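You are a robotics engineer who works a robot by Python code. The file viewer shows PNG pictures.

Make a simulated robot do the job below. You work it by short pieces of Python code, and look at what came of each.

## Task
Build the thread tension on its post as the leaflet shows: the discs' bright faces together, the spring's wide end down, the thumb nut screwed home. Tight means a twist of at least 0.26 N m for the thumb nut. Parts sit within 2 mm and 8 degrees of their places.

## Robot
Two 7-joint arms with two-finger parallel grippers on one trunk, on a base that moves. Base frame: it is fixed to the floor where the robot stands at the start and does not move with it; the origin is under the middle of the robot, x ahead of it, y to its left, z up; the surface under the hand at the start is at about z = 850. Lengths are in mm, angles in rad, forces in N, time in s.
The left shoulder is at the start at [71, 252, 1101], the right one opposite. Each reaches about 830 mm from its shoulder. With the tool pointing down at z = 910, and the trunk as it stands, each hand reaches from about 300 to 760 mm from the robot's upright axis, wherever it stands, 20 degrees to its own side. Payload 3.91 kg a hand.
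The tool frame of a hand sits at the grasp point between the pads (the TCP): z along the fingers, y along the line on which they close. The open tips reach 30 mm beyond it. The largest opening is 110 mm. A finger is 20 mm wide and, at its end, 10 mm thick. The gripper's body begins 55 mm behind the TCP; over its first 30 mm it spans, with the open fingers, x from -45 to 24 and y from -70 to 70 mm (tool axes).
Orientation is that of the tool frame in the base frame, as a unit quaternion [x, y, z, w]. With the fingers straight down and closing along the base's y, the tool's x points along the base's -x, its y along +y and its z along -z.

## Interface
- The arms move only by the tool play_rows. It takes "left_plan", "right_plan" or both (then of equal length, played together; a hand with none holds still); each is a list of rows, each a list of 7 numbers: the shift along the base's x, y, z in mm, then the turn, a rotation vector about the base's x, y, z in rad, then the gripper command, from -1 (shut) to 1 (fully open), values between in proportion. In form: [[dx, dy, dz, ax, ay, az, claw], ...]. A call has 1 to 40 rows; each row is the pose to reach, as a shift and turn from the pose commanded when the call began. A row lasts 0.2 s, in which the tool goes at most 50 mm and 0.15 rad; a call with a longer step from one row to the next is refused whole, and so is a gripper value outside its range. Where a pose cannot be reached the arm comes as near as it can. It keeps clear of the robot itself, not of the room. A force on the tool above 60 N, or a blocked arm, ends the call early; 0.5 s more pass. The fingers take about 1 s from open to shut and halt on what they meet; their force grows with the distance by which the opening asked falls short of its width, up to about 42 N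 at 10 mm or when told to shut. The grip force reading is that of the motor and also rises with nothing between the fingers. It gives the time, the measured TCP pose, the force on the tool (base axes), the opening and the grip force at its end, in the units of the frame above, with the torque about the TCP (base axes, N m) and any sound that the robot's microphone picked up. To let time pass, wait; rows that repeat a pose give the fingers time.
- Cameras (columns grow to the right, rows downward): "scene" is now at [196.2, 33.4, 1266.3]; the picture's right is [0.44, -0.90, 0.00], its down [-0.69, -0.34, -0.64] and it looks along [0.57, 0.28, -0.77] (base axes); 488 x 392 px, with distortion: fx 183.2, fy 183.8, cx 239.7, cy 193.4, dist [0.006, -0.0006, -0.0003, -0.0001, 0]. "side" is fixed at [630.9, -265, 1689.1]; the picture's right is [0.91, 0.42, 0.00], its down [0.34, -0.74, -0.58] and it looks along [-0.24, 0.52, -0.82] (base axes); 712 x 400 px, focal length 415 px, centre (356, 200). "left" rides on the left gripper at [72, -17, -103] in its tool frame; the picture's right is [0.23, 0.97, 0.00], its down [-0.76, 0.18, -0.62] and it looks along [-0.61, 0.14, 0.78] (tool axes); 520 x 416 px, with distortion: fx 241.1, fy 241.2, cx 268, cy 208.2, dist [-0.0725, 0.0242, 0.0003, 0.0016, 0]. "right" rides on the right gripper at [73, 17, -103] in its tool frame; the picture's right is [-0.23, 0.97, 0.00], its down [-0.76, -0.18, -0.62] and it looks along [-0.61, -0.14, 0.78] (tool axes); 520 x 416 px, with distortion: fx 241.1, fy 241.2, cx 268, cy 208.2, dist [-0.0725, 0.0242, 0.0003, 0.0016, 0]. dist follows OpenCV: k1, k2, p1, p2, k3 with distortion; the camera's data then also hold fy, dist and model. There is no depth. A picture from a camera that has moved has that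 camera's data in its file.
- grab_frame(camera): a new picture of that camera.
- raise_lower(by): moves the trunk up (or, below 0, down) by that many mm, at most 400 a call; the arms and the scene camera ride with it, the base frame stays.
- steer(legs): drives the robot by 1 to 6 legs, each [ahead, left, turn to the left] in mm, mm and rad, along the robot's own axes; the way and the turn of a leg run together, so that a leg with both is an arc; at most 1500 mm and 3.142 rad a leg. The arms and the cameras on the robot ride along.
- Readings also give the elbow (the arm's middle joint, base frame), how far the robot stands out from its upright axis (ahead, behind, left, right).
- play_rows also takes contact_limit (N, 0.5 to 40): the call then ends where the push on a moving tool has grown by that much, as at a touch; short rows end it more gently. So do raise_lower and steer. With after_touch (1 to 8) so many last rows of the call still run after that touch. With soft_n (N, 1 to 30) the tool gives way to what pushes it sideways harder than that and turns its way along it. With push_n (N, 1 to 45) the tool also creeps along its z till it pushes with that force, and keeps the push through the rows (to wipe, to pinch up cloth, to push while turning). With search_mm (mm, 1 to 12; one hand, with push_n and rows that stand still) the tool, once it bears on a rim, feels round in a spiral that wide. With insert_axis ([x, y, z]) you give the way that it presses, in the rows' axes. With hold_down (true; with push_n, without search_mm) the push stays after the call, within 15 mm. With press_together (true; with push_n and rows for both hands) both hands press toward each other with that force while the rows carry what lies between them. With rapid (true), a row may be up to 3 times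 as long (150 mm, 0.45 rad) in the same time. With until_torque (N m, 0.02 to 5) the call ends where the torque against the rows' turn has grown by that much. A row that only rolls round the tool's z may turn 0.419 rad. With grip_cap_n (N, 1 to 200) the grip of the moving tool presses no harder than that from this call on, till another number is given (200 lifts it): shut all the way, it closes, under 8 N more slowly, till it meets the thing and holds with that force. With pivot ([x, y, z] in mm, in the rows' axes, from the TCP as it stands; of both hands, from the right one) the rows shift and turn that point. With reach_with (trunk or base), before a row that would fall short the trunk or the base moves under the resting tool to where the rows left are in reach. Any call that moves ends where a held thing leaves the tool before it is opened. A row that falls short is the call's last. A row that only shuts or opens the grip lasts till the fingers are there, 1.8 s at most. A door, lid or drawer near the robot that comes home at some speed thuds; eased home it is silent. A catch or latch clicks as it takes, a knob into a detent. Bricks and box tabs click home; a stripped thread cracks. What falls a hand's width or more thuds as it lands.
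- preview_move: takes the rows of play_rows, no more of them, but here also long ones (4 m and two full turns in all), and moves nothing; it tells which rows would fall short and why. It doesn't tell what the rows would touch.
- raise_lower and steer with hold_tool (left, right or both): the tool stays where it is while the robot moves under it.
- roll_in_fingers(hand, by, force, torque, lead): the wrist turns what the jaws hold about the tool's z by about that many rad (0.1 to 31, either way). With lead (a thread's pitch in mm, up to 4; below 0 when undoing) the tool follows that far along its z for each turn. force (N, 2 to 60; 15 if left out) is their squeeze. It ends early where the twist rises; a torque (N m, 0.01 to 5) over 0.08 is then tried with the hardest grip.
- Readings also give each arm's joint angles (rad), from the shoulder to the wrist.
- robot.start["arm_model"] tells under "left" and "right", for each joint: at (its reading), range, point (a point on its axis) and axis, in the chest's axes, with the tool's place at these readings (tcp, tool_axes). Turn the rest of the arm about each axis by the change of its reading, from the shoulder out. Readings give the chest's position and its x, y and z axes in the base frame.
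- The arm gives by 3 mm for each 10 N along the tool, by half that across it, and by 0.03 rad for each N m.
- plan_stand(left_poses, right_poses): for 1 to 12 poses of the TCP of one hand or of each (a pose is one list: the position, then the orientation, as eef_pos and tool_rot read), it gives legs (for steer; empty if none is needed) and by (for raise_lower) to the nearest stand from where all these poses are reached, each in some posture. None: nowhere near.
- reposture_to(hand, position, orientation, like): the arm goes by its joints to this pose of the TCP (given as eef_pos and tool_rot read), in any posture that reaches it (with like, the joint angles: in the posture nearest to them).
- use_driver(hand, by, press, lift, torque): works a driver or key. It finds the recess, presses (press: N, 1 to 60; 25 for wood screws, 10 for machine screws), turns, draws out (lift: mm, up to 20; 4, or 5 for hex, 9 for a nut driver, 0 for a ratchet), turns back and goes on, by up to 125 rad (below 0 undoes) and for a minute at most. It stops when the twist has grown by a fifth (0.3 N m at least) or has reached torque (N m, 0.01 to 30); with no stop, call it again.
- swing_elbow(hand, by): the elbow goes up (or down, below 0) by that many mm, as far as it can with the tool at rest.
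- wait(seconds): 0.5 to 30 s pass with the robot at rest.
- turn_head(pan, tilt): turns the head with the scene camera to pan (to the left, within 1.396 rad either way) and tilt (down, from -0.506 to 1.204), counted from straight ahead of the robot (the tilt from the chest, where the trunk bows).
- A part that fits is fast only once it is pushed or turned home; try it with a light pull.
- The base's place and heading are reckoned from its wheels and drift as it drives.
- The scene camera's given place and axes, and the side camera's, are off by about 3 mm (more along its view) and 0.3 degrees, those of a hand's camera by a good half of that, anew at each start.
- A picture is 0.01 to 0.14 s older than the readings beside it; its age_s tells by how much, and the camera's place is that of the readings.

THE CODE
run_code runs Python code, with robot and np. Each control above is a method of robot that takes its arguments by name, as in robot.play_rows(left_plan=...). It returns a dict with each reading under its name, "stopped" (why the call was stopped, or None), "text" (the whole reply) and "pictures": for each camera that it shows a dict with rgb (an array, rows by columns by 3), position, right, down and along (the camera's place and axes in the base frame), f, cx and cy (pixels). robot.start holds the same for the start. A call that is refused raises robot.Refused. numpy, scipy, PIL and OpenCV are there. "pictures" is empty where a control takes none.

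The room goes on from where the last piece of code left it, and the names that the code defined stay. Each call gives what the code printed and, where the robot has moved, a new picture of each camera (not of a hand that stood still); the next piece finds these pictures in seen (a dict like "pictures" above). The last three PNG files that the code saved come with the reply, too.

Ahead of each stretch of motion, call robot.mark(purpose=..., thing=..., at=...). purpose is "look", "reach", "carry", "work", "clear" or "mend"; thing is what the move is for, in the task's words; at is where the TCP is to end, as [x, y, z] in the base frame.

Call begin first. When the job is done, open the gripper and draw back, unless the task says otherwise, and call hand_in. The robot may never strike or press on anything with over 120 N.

Request:
begin()

```text
The code runs in /workdir/runs/start0.
t: 0.0
left_eef_pos: [316.5, 448.0, 1171.1]
left_tool_rot: [0.0, 1.0, 0.0, 0.0]
left_wrist_force: [-0.3, -0.5, -0.6]
left_wrist_torque: [-0.04, 0.04, 0.0]
left_opening: 110.1
left_finger_force: 0.1
left_joint angles: [0.911, 2.227, -0.01, 1.96, 2.304, -1.703, 0.302]
left_elbow: [21.6, 518.8, 1296.8]
right_eef_pos: [427.0, 63.3, 1178.1]
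right_tool_rot: [0.0, 1.0, 0.0, 0.0]
right_wrist_force: [-0.2, -1.2, -0.3]
right_wrist_torque: [-0.02, 0.01, 0.03]
right_opening: 110.1
right_finger_force: 0.1
right_joint angles: [2.564, -0.012, -1.335, 1.304, -1.15, 1.892, -1.7]
right_elbow: [365.6, -222.5, 1259.8]
trunk travel left (down, up): [-365.0, 149.0]
robot x, y, heading: [2.9, -2.5, 0.002]
stands out: [474.0, 302.0, 593.0, 311.0]
chest position: [53.5, 0.9, 1110.7]
chest axes: [[0.8684, 0.0, -0.4958], [0.0, 1.0, 0.0], [0.4958, 0.0, 0.8684]]
head pan, tilt: [0.452, 0.881]
at 0 s; pictures: scene, right, left, side
```

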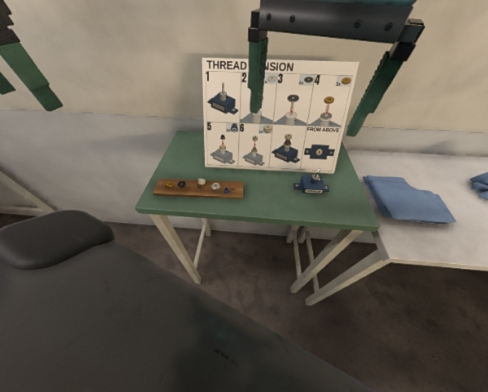

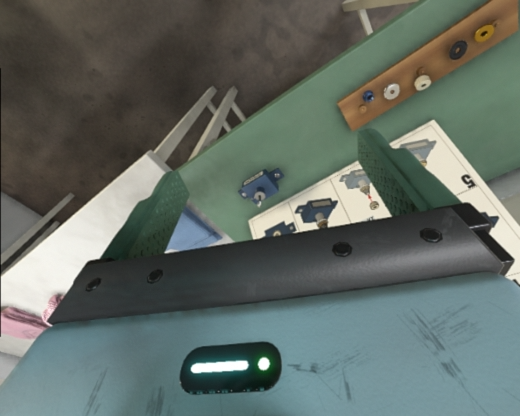

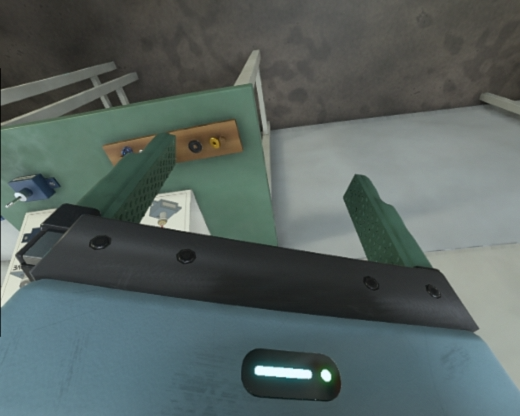

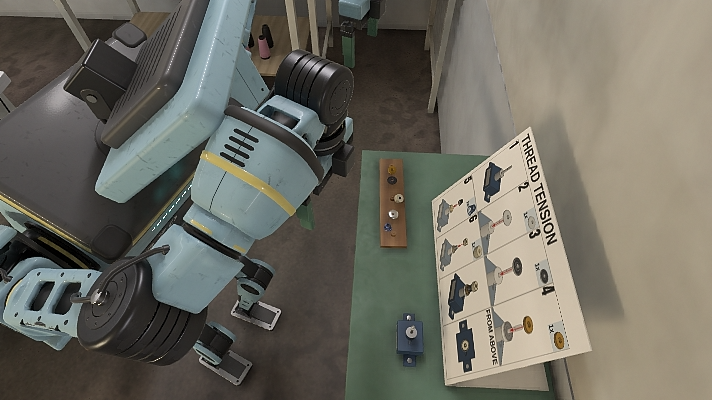

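```python
from PIL import Image
import cv2
print(robot.start.keys())
P=robot.start['pictures']
for k,v in P.items():
    print(k,{a:(b if a!='rgb' else b.shape) for a,b in v.items()})
def crop(p,box,s,name):
    im=Image.fromarray(p['rgb']).crop(box)
    im=im.resize((int(im.width*s),int(im.height*s)),Image.BICUBIC); im.save(name)
crop(P['scene'],(140,45,380,230),5,'a.png')
im=Image.fromarray(P['side']['rgb']).crop((350,115,610,400)).rotate(90,expand=True)
im.resize((im.width*5,im.height*5),Image.BICUBIC).save('b.png')
crop(P['right'],(320,0,520,150),6,'c.png')
print(robot.start['arm_model'])
```

```text
dict_keys(['stopped', 'text', 't', 'left_eef_pos', 'left_tool_rot', 'left_wrist_force', 'left_wrist_torque', 'left_opening', 'left_finger_force', 'left_joint angles', 'left_elbow', 'right_eef_pos', 'right_tool_rot', 'right_wrist_force', 'right_wrist_torque', 'right_opening', 'right_finger_force', 'right_joint angles', 'right_elbow', 'trunk travel left (down, up)', 'robot x, y, heading', 'stands out', 'chest position', 'chest axes', 'head pan, tilt', 'pictures', 'arm_model'])
scene {'position': array([ 196.2,   33.4, 1266.3]), 'right': array([ 0.4362, -0.8998,  0.    ]), 'down': array([-0.6939, -0.3364, -0.6366]), 'along': array([ 0.5728,  0.2777, -0.7712]), 'f': 183.2, 'cx': 239.7, 'cy': 193.4, 'fy': 183.8, 'dist': array([ 0.006 , -0.0006, -0.0003, -0.0001,  0.    ]), 'model': 'radial', 'age_s': 0.049, 'rgb': (392, 488, 3)}
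right {'position': array([ 354.7,   79.6, 1281.4]), 'right': array([2.264e-01, 9.741e-01, 4.000e-04]), 'down': array([ 0.7605, -0.177 ,  0.6248]), 'along': array([ 0.6086, -0.1412, -0.7808]), 'f': 241.1, 'cx': 268.0, 'cy': 208.2, 'fy': 241.2, 'dist': array([-0.0725,  0.0242,  0.0003,  0.0016,  0.    ]), 'model': 'radial', 'age_s': 0.049, 'rgb': (416, 520, 3)}
left {'position': array([ 243. ,  431.8, 1274.2]), 'right': array([-0.2279,  0.9736,  0.0015]), 'down': array([0.7613, 0.1773, 0.6237]), 'along': array([ 0.607 ,  0.1433, -0.7817]), 'f': 241.1, 'cx': 268.0, 'cy': 208.2, 'fy': 241.2, 'dist': array([-0.0725,  0.0242,  0.0003,  0.0016,  0.    ]), 'model': 'radial', 'age_s': 0.024, 'rgb': (416, 520, 3)}
side {'position': array([ 630.9, -265. , 1689.1]), 'right': array([0.9085, 0.4179, 0.    ]), 'down': array([ 0.3414, -0.7423, -0.5766]), 'along': array([-0.241 ,  0.5238, -0.817 ]), 'f': 414.7, 'cx': 356.0, 'cy': 200.0, 'age_s': 0.025, 'rgb': (400, 712, 3)}
{'left': {'at': [0.91036, 2.22669, -0.01082, 1.96018, 2.30401, -1.70292, 0.30194], 'range': [[-1.15192, 2.96706], [-0.40143, 2.56563], [-2.56563, 2.56563], [0.03491, 2.51327], [-2.86234, 2.86234], [-2.00713, 2.00713], [-3.00197, 3.00197]], 'point': [[20.0, 182.0, 0.0], [20.0, 252.0, 0.0], [-28.1, 331.1, 37.4], [-121.7, 515.9, 148.0], [-53.6, 509.0, 224.7], [104.4, 447.5, 346.7], [131.7, 447.5, 298.9]], 'axis': [[0.0, -1.0, 0.0], [0.6134, 0.0, 0.7897], [0.4817, -0.7925, -0.3741], [0.6191, 0.6099, -0.4947], [-0.7566, 0.2947, -0.5836], [-0.2582, -0.9548, -0.1474], [-0.4958, 0.0, 0.8684]], 'slides': [False, False, False, False, False, False, False], 'tcp': [198.6, 447.5, 181.7], 'tool_axes': [[-0.8684, 0.0, -0.4958], [0.0, 1.0, 0.0], [0.4958, 0.0, -0.8684]]}, 'right': {'at': [2.56441, -0.01292, -1.33448, 1.30324, -1.15087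, 1.89229, -1.69908], 'range': [[-1.15192, 2.96706], [-0.40143, 2.56563], [-2.56563, 2.56563], [0.03491, 2.51327], [-2.86234, 2.86234], [-2.00713, 2.00713], [-3.00197, 3.00197]], 'point': [[20.0, -182.0, 0.0], [20.0, -252.0, 0.0], [74.5, -250.7, 83.7], [195.5, -218.5, 282.4], [207.8, -133.4, 338.6], [197.1, 63.2, 408.5], [224.4, 63.2, 360.7]], 'axis': [[0.0, -1.0, 0.0], [0.838, 0.0, -0.5457], [0.5456, 0.0129, 0.8379], [-0.8131, -0.234, 0.5331], [-0.0515, 0.941, 0.3345], [-0.861, 0.1279, -0.4923], [0.4964, -0.0001, -0.8681]], 'slides': [False, False, False, False, False, False, False], 'tcp': [291.4, 63.2, 243.5], 'tool_axes': [[-0.8681, -0.0001, -0.4964], [-0.0001, 1.0, -0.0001], [0.4964, -0.0001, -0.8681]]}}
at 0 s; pictures: a.png, b.png, c.png
```

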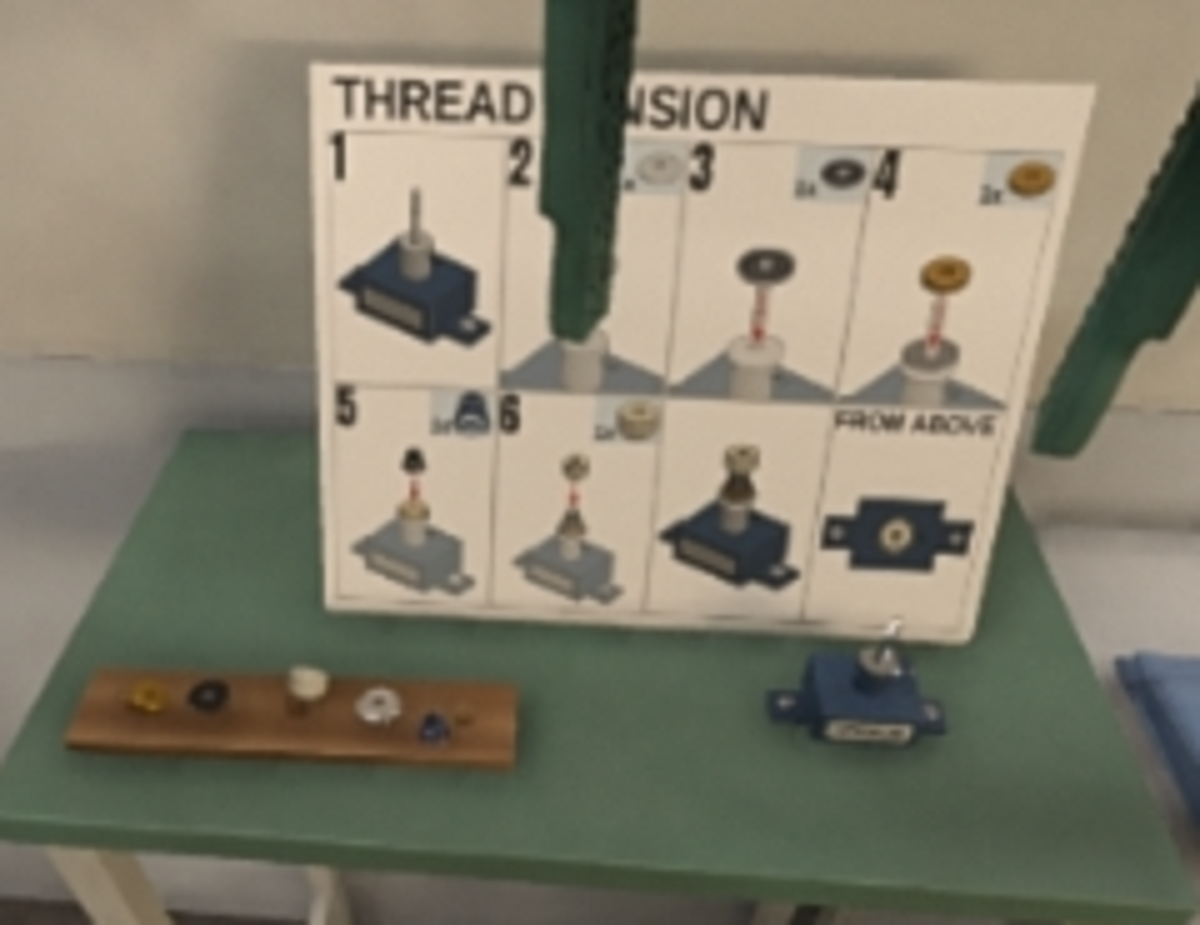

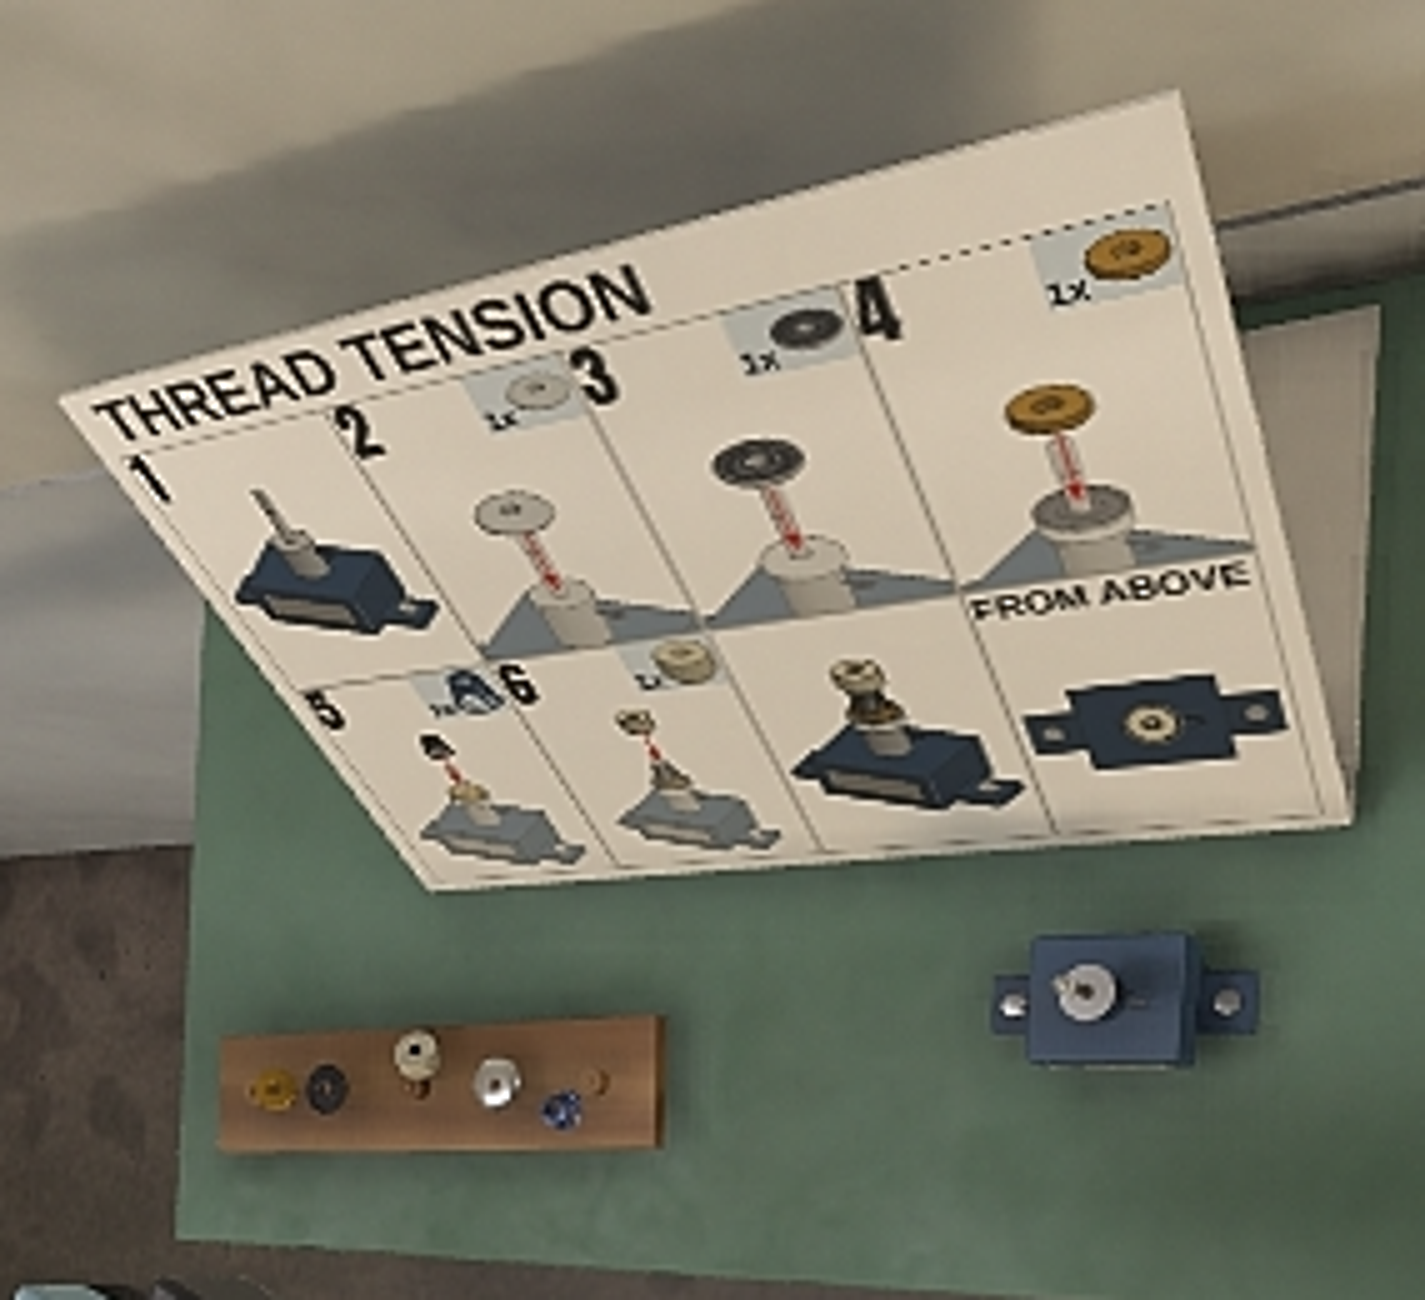

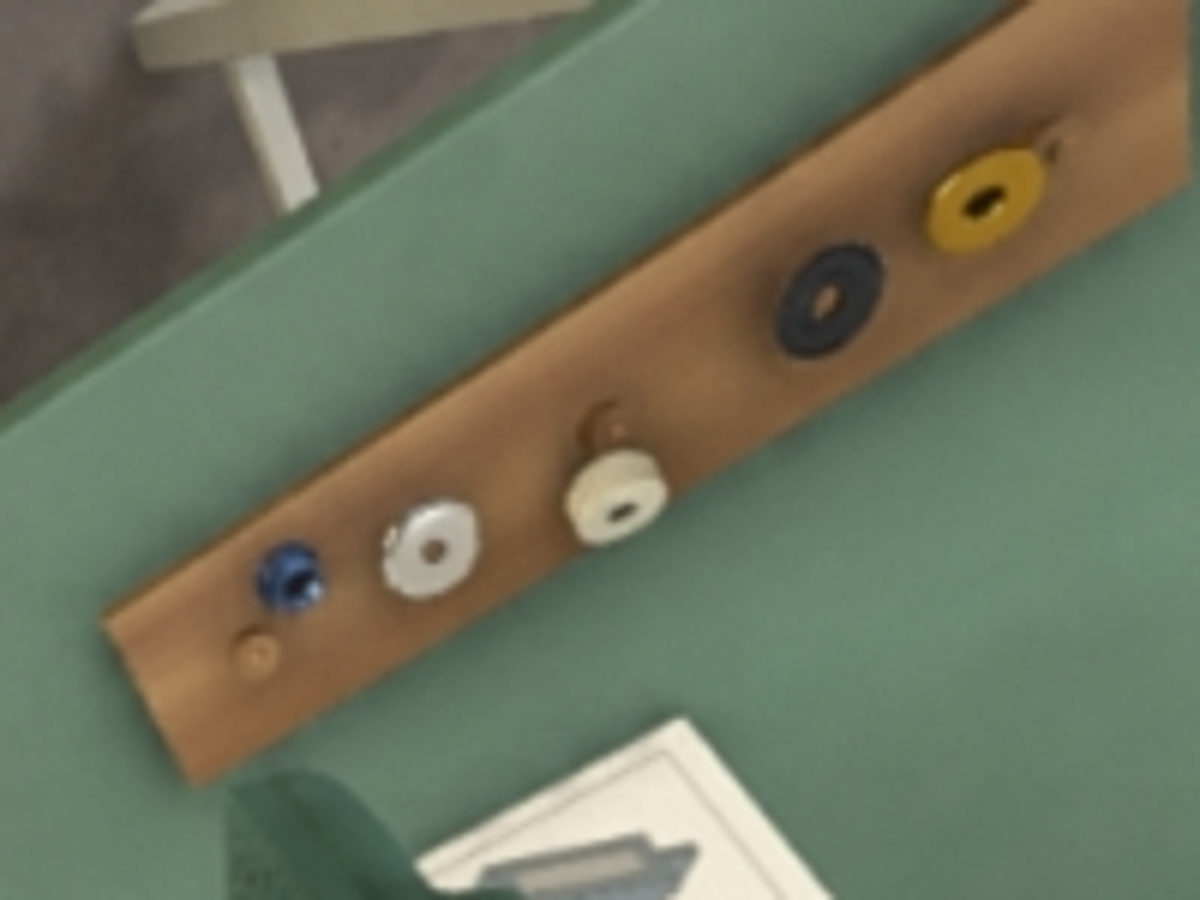

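```python
from scipy.spatial.transform import Rotation as Rot
from scipy.optimize import least_squares
def Kd(p):
    K=np.array([[p['f'],0,p['cx']],[0,p.get('fy',p['f']),p['cy']],[0,0,1.]]); d=np.array(p.get('dist',np.zeros(5)),float); return K,d
def Rm(p): return np.array([p['right'],p['down'],p['along']],float)
def ray(p,uv):
    K,d=Kd(p); x=cv2.undistortPointsIter(np.array([[uv]],float),K,d,None,None,(3,100,1e-9))[0,0]
    r=Rm(p).T@np.array([x[0],x[1],1]); return np.array(p['position'],float),r/np.linalg.norm(r)
def proj(p,X):
    K,d=Kd(p); X=np.atleast_2d(np.array(X,float)); c=(X-p['position'])@Rm(p).T
    return cv2.projectPoints(c,np.zeros(3),np.zeros(3),K,d)[0][:,0]
def atz(p,uv,z):
    o,r=ray(p,uv); return o+r*(z-o[2])/r[2]
def tri(obs):
    A=np.zeros((3,3));b=np.zeros(3)
    for p,uv in obs:
        o,r=ray(p,uv);M=np.eye(3)-np.outer(r,r);A+=M;b+=M@o
    X=np.linalg.solve(A,b)
    return X,[np.round(proj(p,X)[0]-uv,1) for p,uv in obs]
def avg(cam,n=8):
    fr=[robot.grab_frame(camera=cam)['pictures'][cam] for i in range(n)]
    p=dict(fr[-1]); p['rgb']=np.mean([f['rgb'].astype(float) for f in fr],0).round().astype(np.uint8); return p
def zoom(p,box,s,name,marks=None,grid=10,gain=1.0,gamma=1.0):
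    x0,y0,x1,y1=box
    a=p['rgb'].astype(np.float32)
    M=np.array([[s,0,(0.5-x0)*s-0.5],[0,s,(0.5-y0)*s-0.5]],float)
    im=cv2.warpAffine(a,M,(int((x1-x0)*s),int((y1-y0)*s)),flags=cv2.INTER_CUBIC)
    im=(255*np.clip(im*gain/255,0,1)**gamma).astype(np.uint8).copy()
    if grid:
        for x in range((x0//grid+1)*grid,x1,grid):
            X=int((x+0.5-x0)*s); cv2.line(im,(X,0),(X,10),(255,255,0),1); cv2.putText(im,str(x),(X-12,22),0,0.4,(255,255,0),1)
        for y in range((y0//grid+1)*grid,y1,grid):
            Y=int((y+0.5-y0)*s); cv2.line(im,(0,Y),(10,Y),(255,255,0),1); cv2.putText(im,str(y),(12,Y+4),0,0.4,(255,255,0),1)
    if marks is not None:
        for u,v in marks:
            cv2.circle(im,(int(round((u+0.5-x0)*s-.5)),int(round((v+0.5-y0)*s-.5))),1,(255,0,0),-1)
    if name: Image.fromarray(im).save(name)
    return im
A0={c:avg(c,10) for c in ['scene','side','left','right']}
zoom(A0['scene'],(150,165,250,205),14,'a.png')
zoom(A0['side'],(370,150,420,255),10,'b.png')
zoom(A0['left'],(100,110,250,180),9,'c.png')
```

```text
at 0 s; pictures: a.png, b.png, c.png
```

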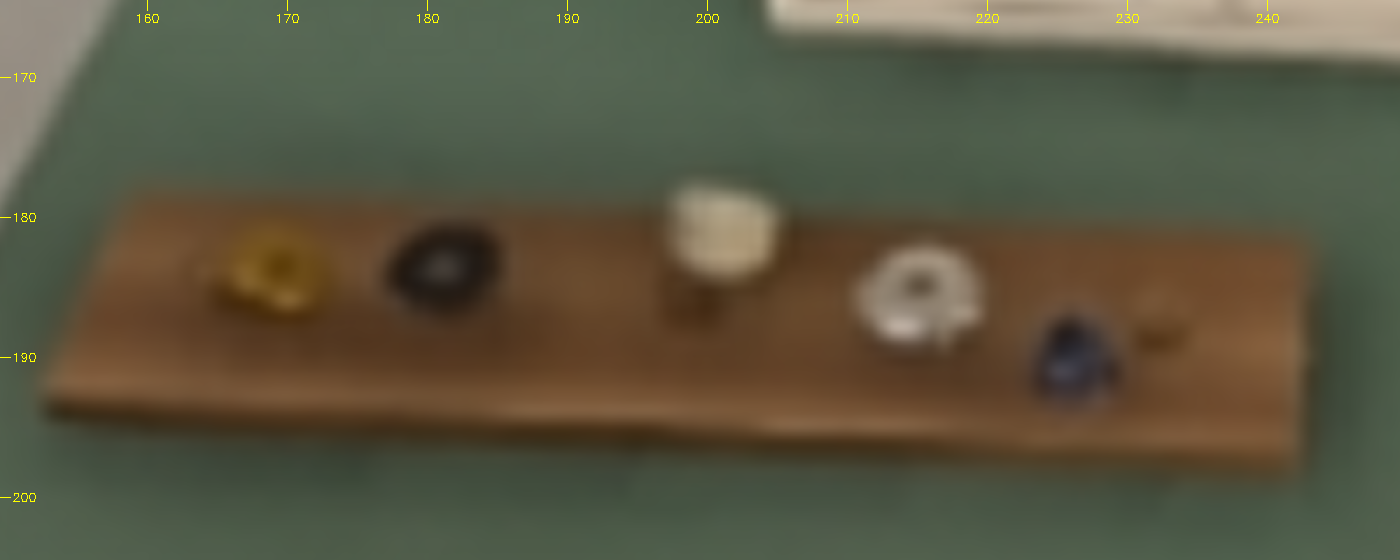

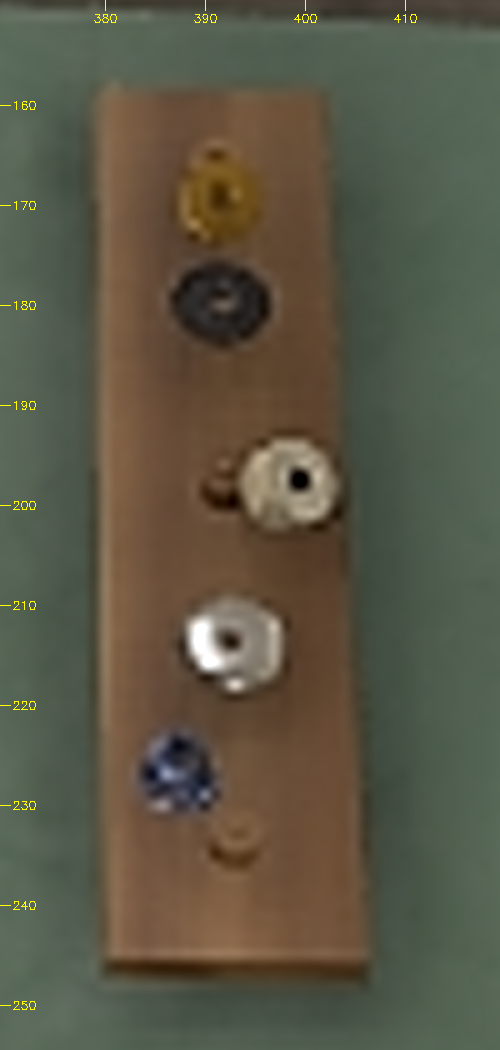

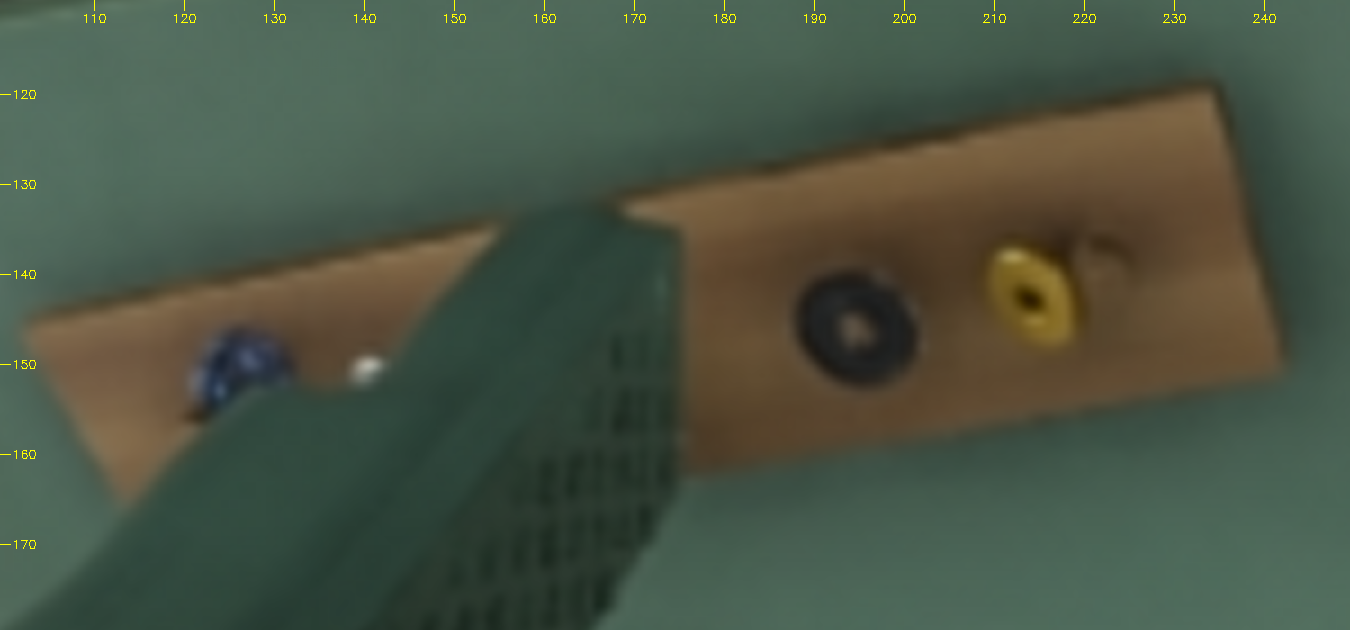

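```python
zoom(A0['right'],(350,50,450,125),13,'a.png')
zoom(A0['right'],(430,5,515,70),13,'b.png')
i1=zoom(A0['right'],(230,160,290,220),10,None)
i2=zoom(A0['side'],(380,310,440,370),10,None)
i3=zoom(A0['left'],(0,160,60,220),10,None)
i4=zoom(A0['scene'],(280,150,340,210),10,None)
Image.fromarray(np.vstack([np.hstack([i1,i2]),np.hstack([i3,i4])])).save('c.png')
S,D,L,R=A0['scene'],A0['side'],A0['left'],A0['right']
print('gold',tri([(S,(169.3,183.4)),(D,(391.6,169.1)),(L,(213.8,142.5)),(R,(483.8,33.3))]))
print('dark',tri([(S,(181.1,183.6)),(D,(391.6,179.6)),(L,(194.6,146)),(R,(457.4,49.6))]))
print('bright',tri([(S,(215.1,185)),(D,(392.6,213.5)),(R,(391.7,91.2))]))
print('nut',tri([(S,(201.3,181)),(D,(398.3,197.7)),(R,(422.3,82.3))]))
print('spring',tri([(S,(226.3,190.4)),(D,(387.5,226.8)),(R,(368,95.7)),(L,(126.3,151))]))
print('peg',tri([(S,(232.3,187)),(D,(393,233)),(R,(362.5,108.5))]))
print('c1',tri([(S,(242.5,196)),(D,(380,245.5)),(R,(337,103.5)),(L,(102,146))]))
```

```text
gold (array([432.82557936, 378.30377392, 872.8093494 ]), [array([-0.6, -0.2]), array([-0.5,  1.5]), array([-0.1,  0.3]), array([ 2.2, -0.4])])
dark (array([445.71200833, 345.43811518, 874.76657057]), [array([-0.7, -0.2]), array([-0.6,  1.5]), array([-0.2,  0.2]), array([2. , 0.1])])
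bright (array([484.67680539, 253.22381179, 875.35890892]), [array([-0.4, -0.4]), array([-0.9,  1.3]), array([1.3, 0.3])])
nut (array([480.73361036, 299.36102017, 875.87168926]), [array([-0.8, -0.7]), array([-0.9,  1.8]), array([1.1, 0.2])])
spring (array([486.27266372, 218.51243254, 867.68635563]), [array([-0.6, -0.4]), array([-0.9,  1.4]), array([1.3, 0.3]), array([-0.2,  0. ])])
peg (array([504.27995076, 208.13289801, 869.54357995]), [array([-0.5, -0.5]), array([-0.8,  1.2]), array([0.7, 0.1])])
c1 (array([489.55452819, 169.35599666, 862.58594917]), [array([-0.8,  0.1]), array([-0.5,  1.4]), array([1.5, 0.1]), array([-1. ,  0.4])])
at 0 s; pictures: a.png, b.png, c.png
```

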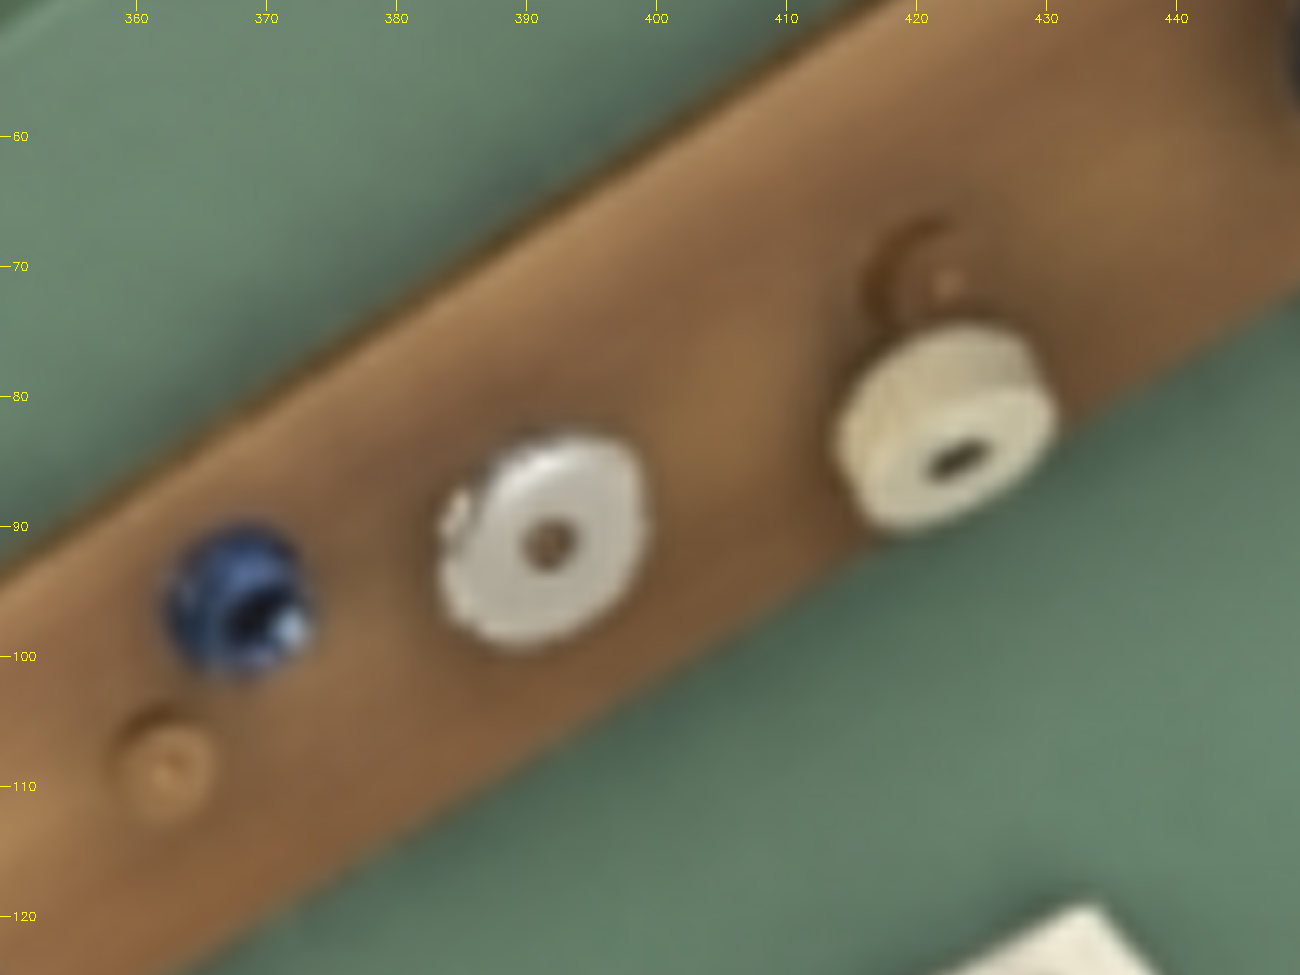

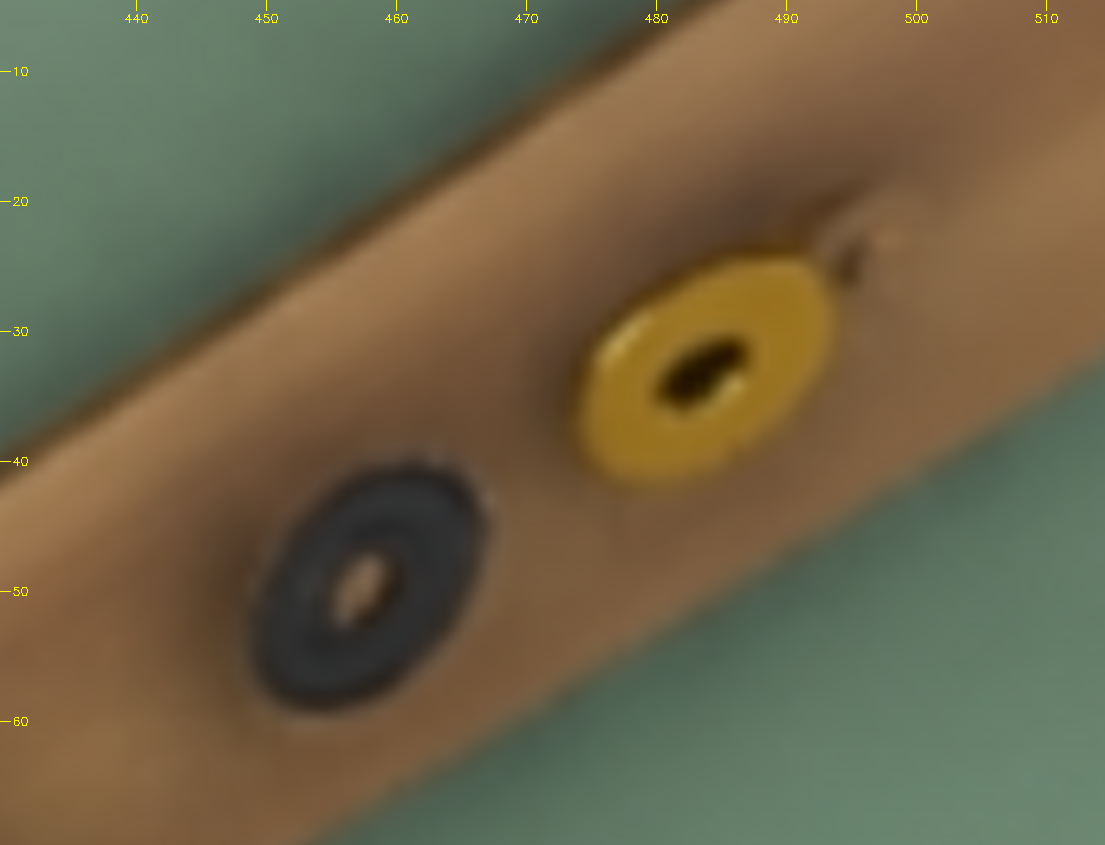

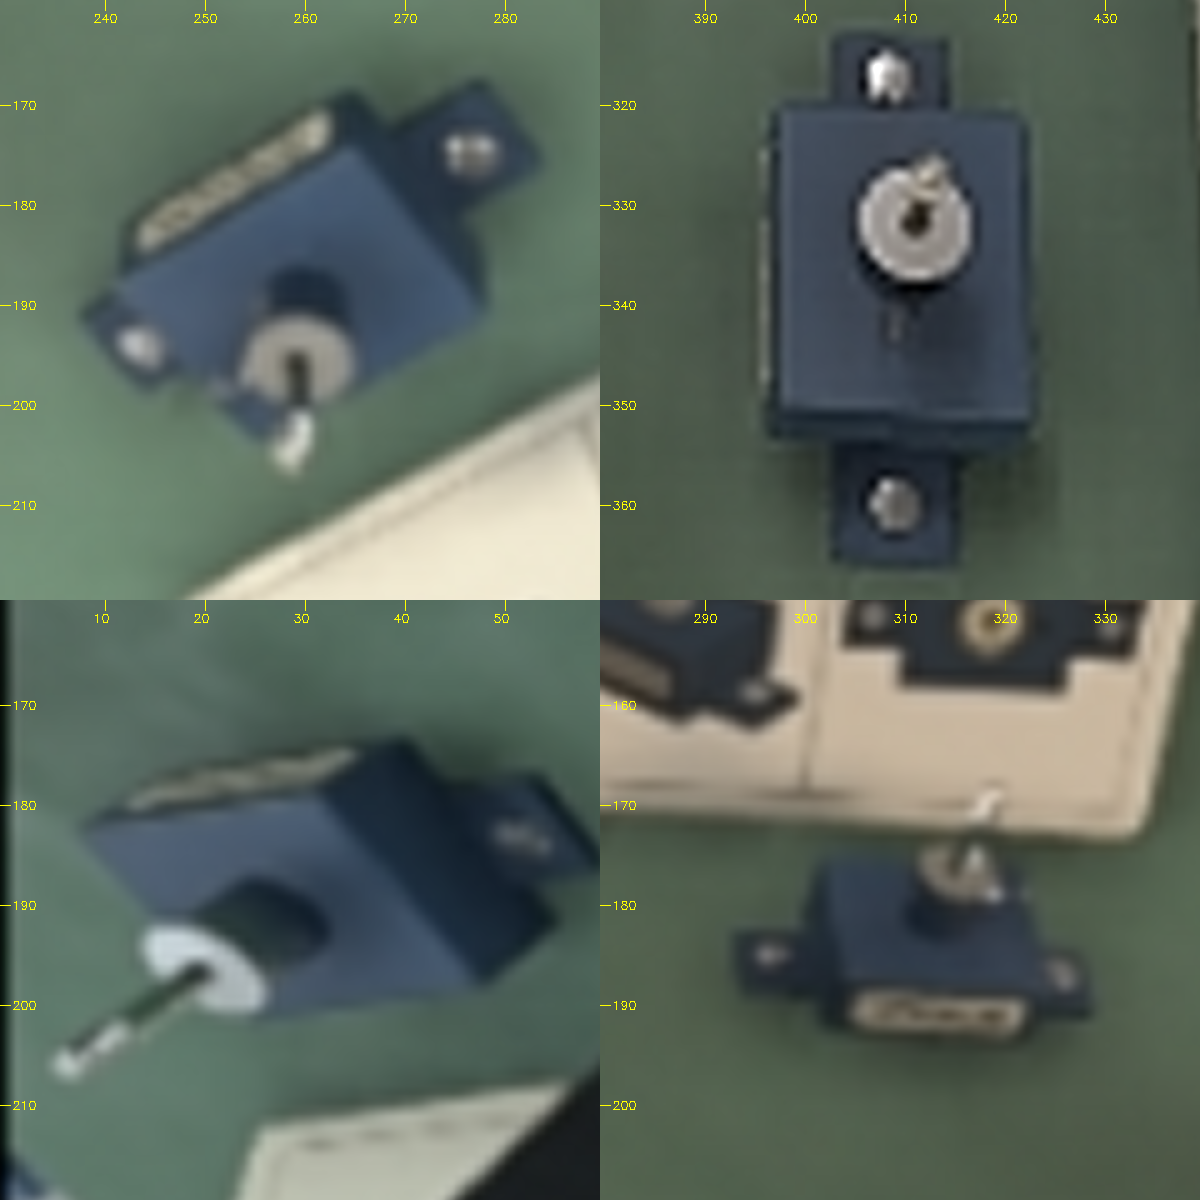

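```python
print('post base',tri([(S,(315.5,176.2)),(D,(411,331.7)),(L,(19.8,196.3)),(R,(259.2,195.3))]))
print('post top',tri([(S,(318.8,169)),(D,(412.8,326.3)),(L,(6,206)),(R,(258.6,205.3))]))
print('screwL',tri([(S,(296.4,184.9)),(D,(408.3,317)),(L,(51.5,183)),(R,(276.6,174.8))]))
print('screwR',tri([(S,(325.8,186.7)),(D,(409,359.8)),(R,(243.4,193.7))]))
cs=[(202,57.6),(358.5,62),(334,173),(204.8,166.6)]
cd=[(530.5,126.5),(592,350.5),(445,385.5),(431.5,200)]
C=np.array([tri([(S,a),(D,b)])[0] for a,b in zip(cs,cd)]);print(C)
def rect(p,C,W=1500,H=1100,u=(0,1),v=(0,1)):
    uu,vv=np.meshgrid(np.linspace(*u,W),np.linspace(*v,H))
    X=(C[0]*((1-uu)*(1-vv))[...,None]+C[1]*(uu*(1-vv))[...,None]+C[2]*(uu*vv)[...,None]+C[3]*((1-uu)*vv)[...,None])
    m=projf(p,X.reshape(-1,3)).reshape(H,W,2).astype(np.float32)
    return cv2.remap(p['rgb'],m[...,0],m[...,1],cv2.INTER_CUBIC)
def projf(p,X):
    K,d=Kd(p); c=(np.atleast_2d(X)-p['position'])@Rm(p).T
    x=c[:,0]/c[:,2];y=c[:,1]/c[:,2];r2=x*x+y*y
    k=1+d[0]*r2+d[1]*r2*r2+d[4]*r2**3
    xd=x*k+2*d[2]*x*y+d[3]*(r2+2*x*x); yd=y*k+d[2]*(r2+2*y*y)+2*d[3]*x*y
    return np.stack([K[0,0]*xd+K[0,2],K[1,1]*yd+K[1,2]],1)
Image.fromarray(rect(D,C)).save('a.png')
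Image.fromarray(rect(R,C)).save('b.png')
Image.fromarray(rect(L,C)).save('c.png')
```

```text
post base (array([619.62091499,   2.73886418, 898.22801001]), [array([-0.6, -0.3]), array([-1.6,  1.5]), array([-0.3,  0.2]), array([1.1, 0.5])])
post top (array([619.38749923,   2.53847292, 928.78002581]), [array([-0.3, -1.1]), array([-1.8,  1.7]), array([ 0.3, -0.3]), array([ 1.2, -0. ])])
screwL (array([604.04640405,  42.40604464, 858.77985349]), [array([-0.2, -0.4]), array([-1.3,  1.4]), array([-0.2,  0.2]), array([ 1.3, -0.2])])
screwR (array([633.8829007 , -36.86302021, 860.22378107]), [array([-0.5, -0.6]), array([-1.9,  1.5]), array([1. , 0.4])])
[[ 696.25934345  393.96916848 1116.84120358]
 [ 853.81898181    6.29991203 1113.09915936]
 [ 712.24369675  -50.12467251  854.61364836]
 [ 554.2673236   339.15075933  858.05109168]]
at 0 s; pictures: a.png, b.png, c.png
```

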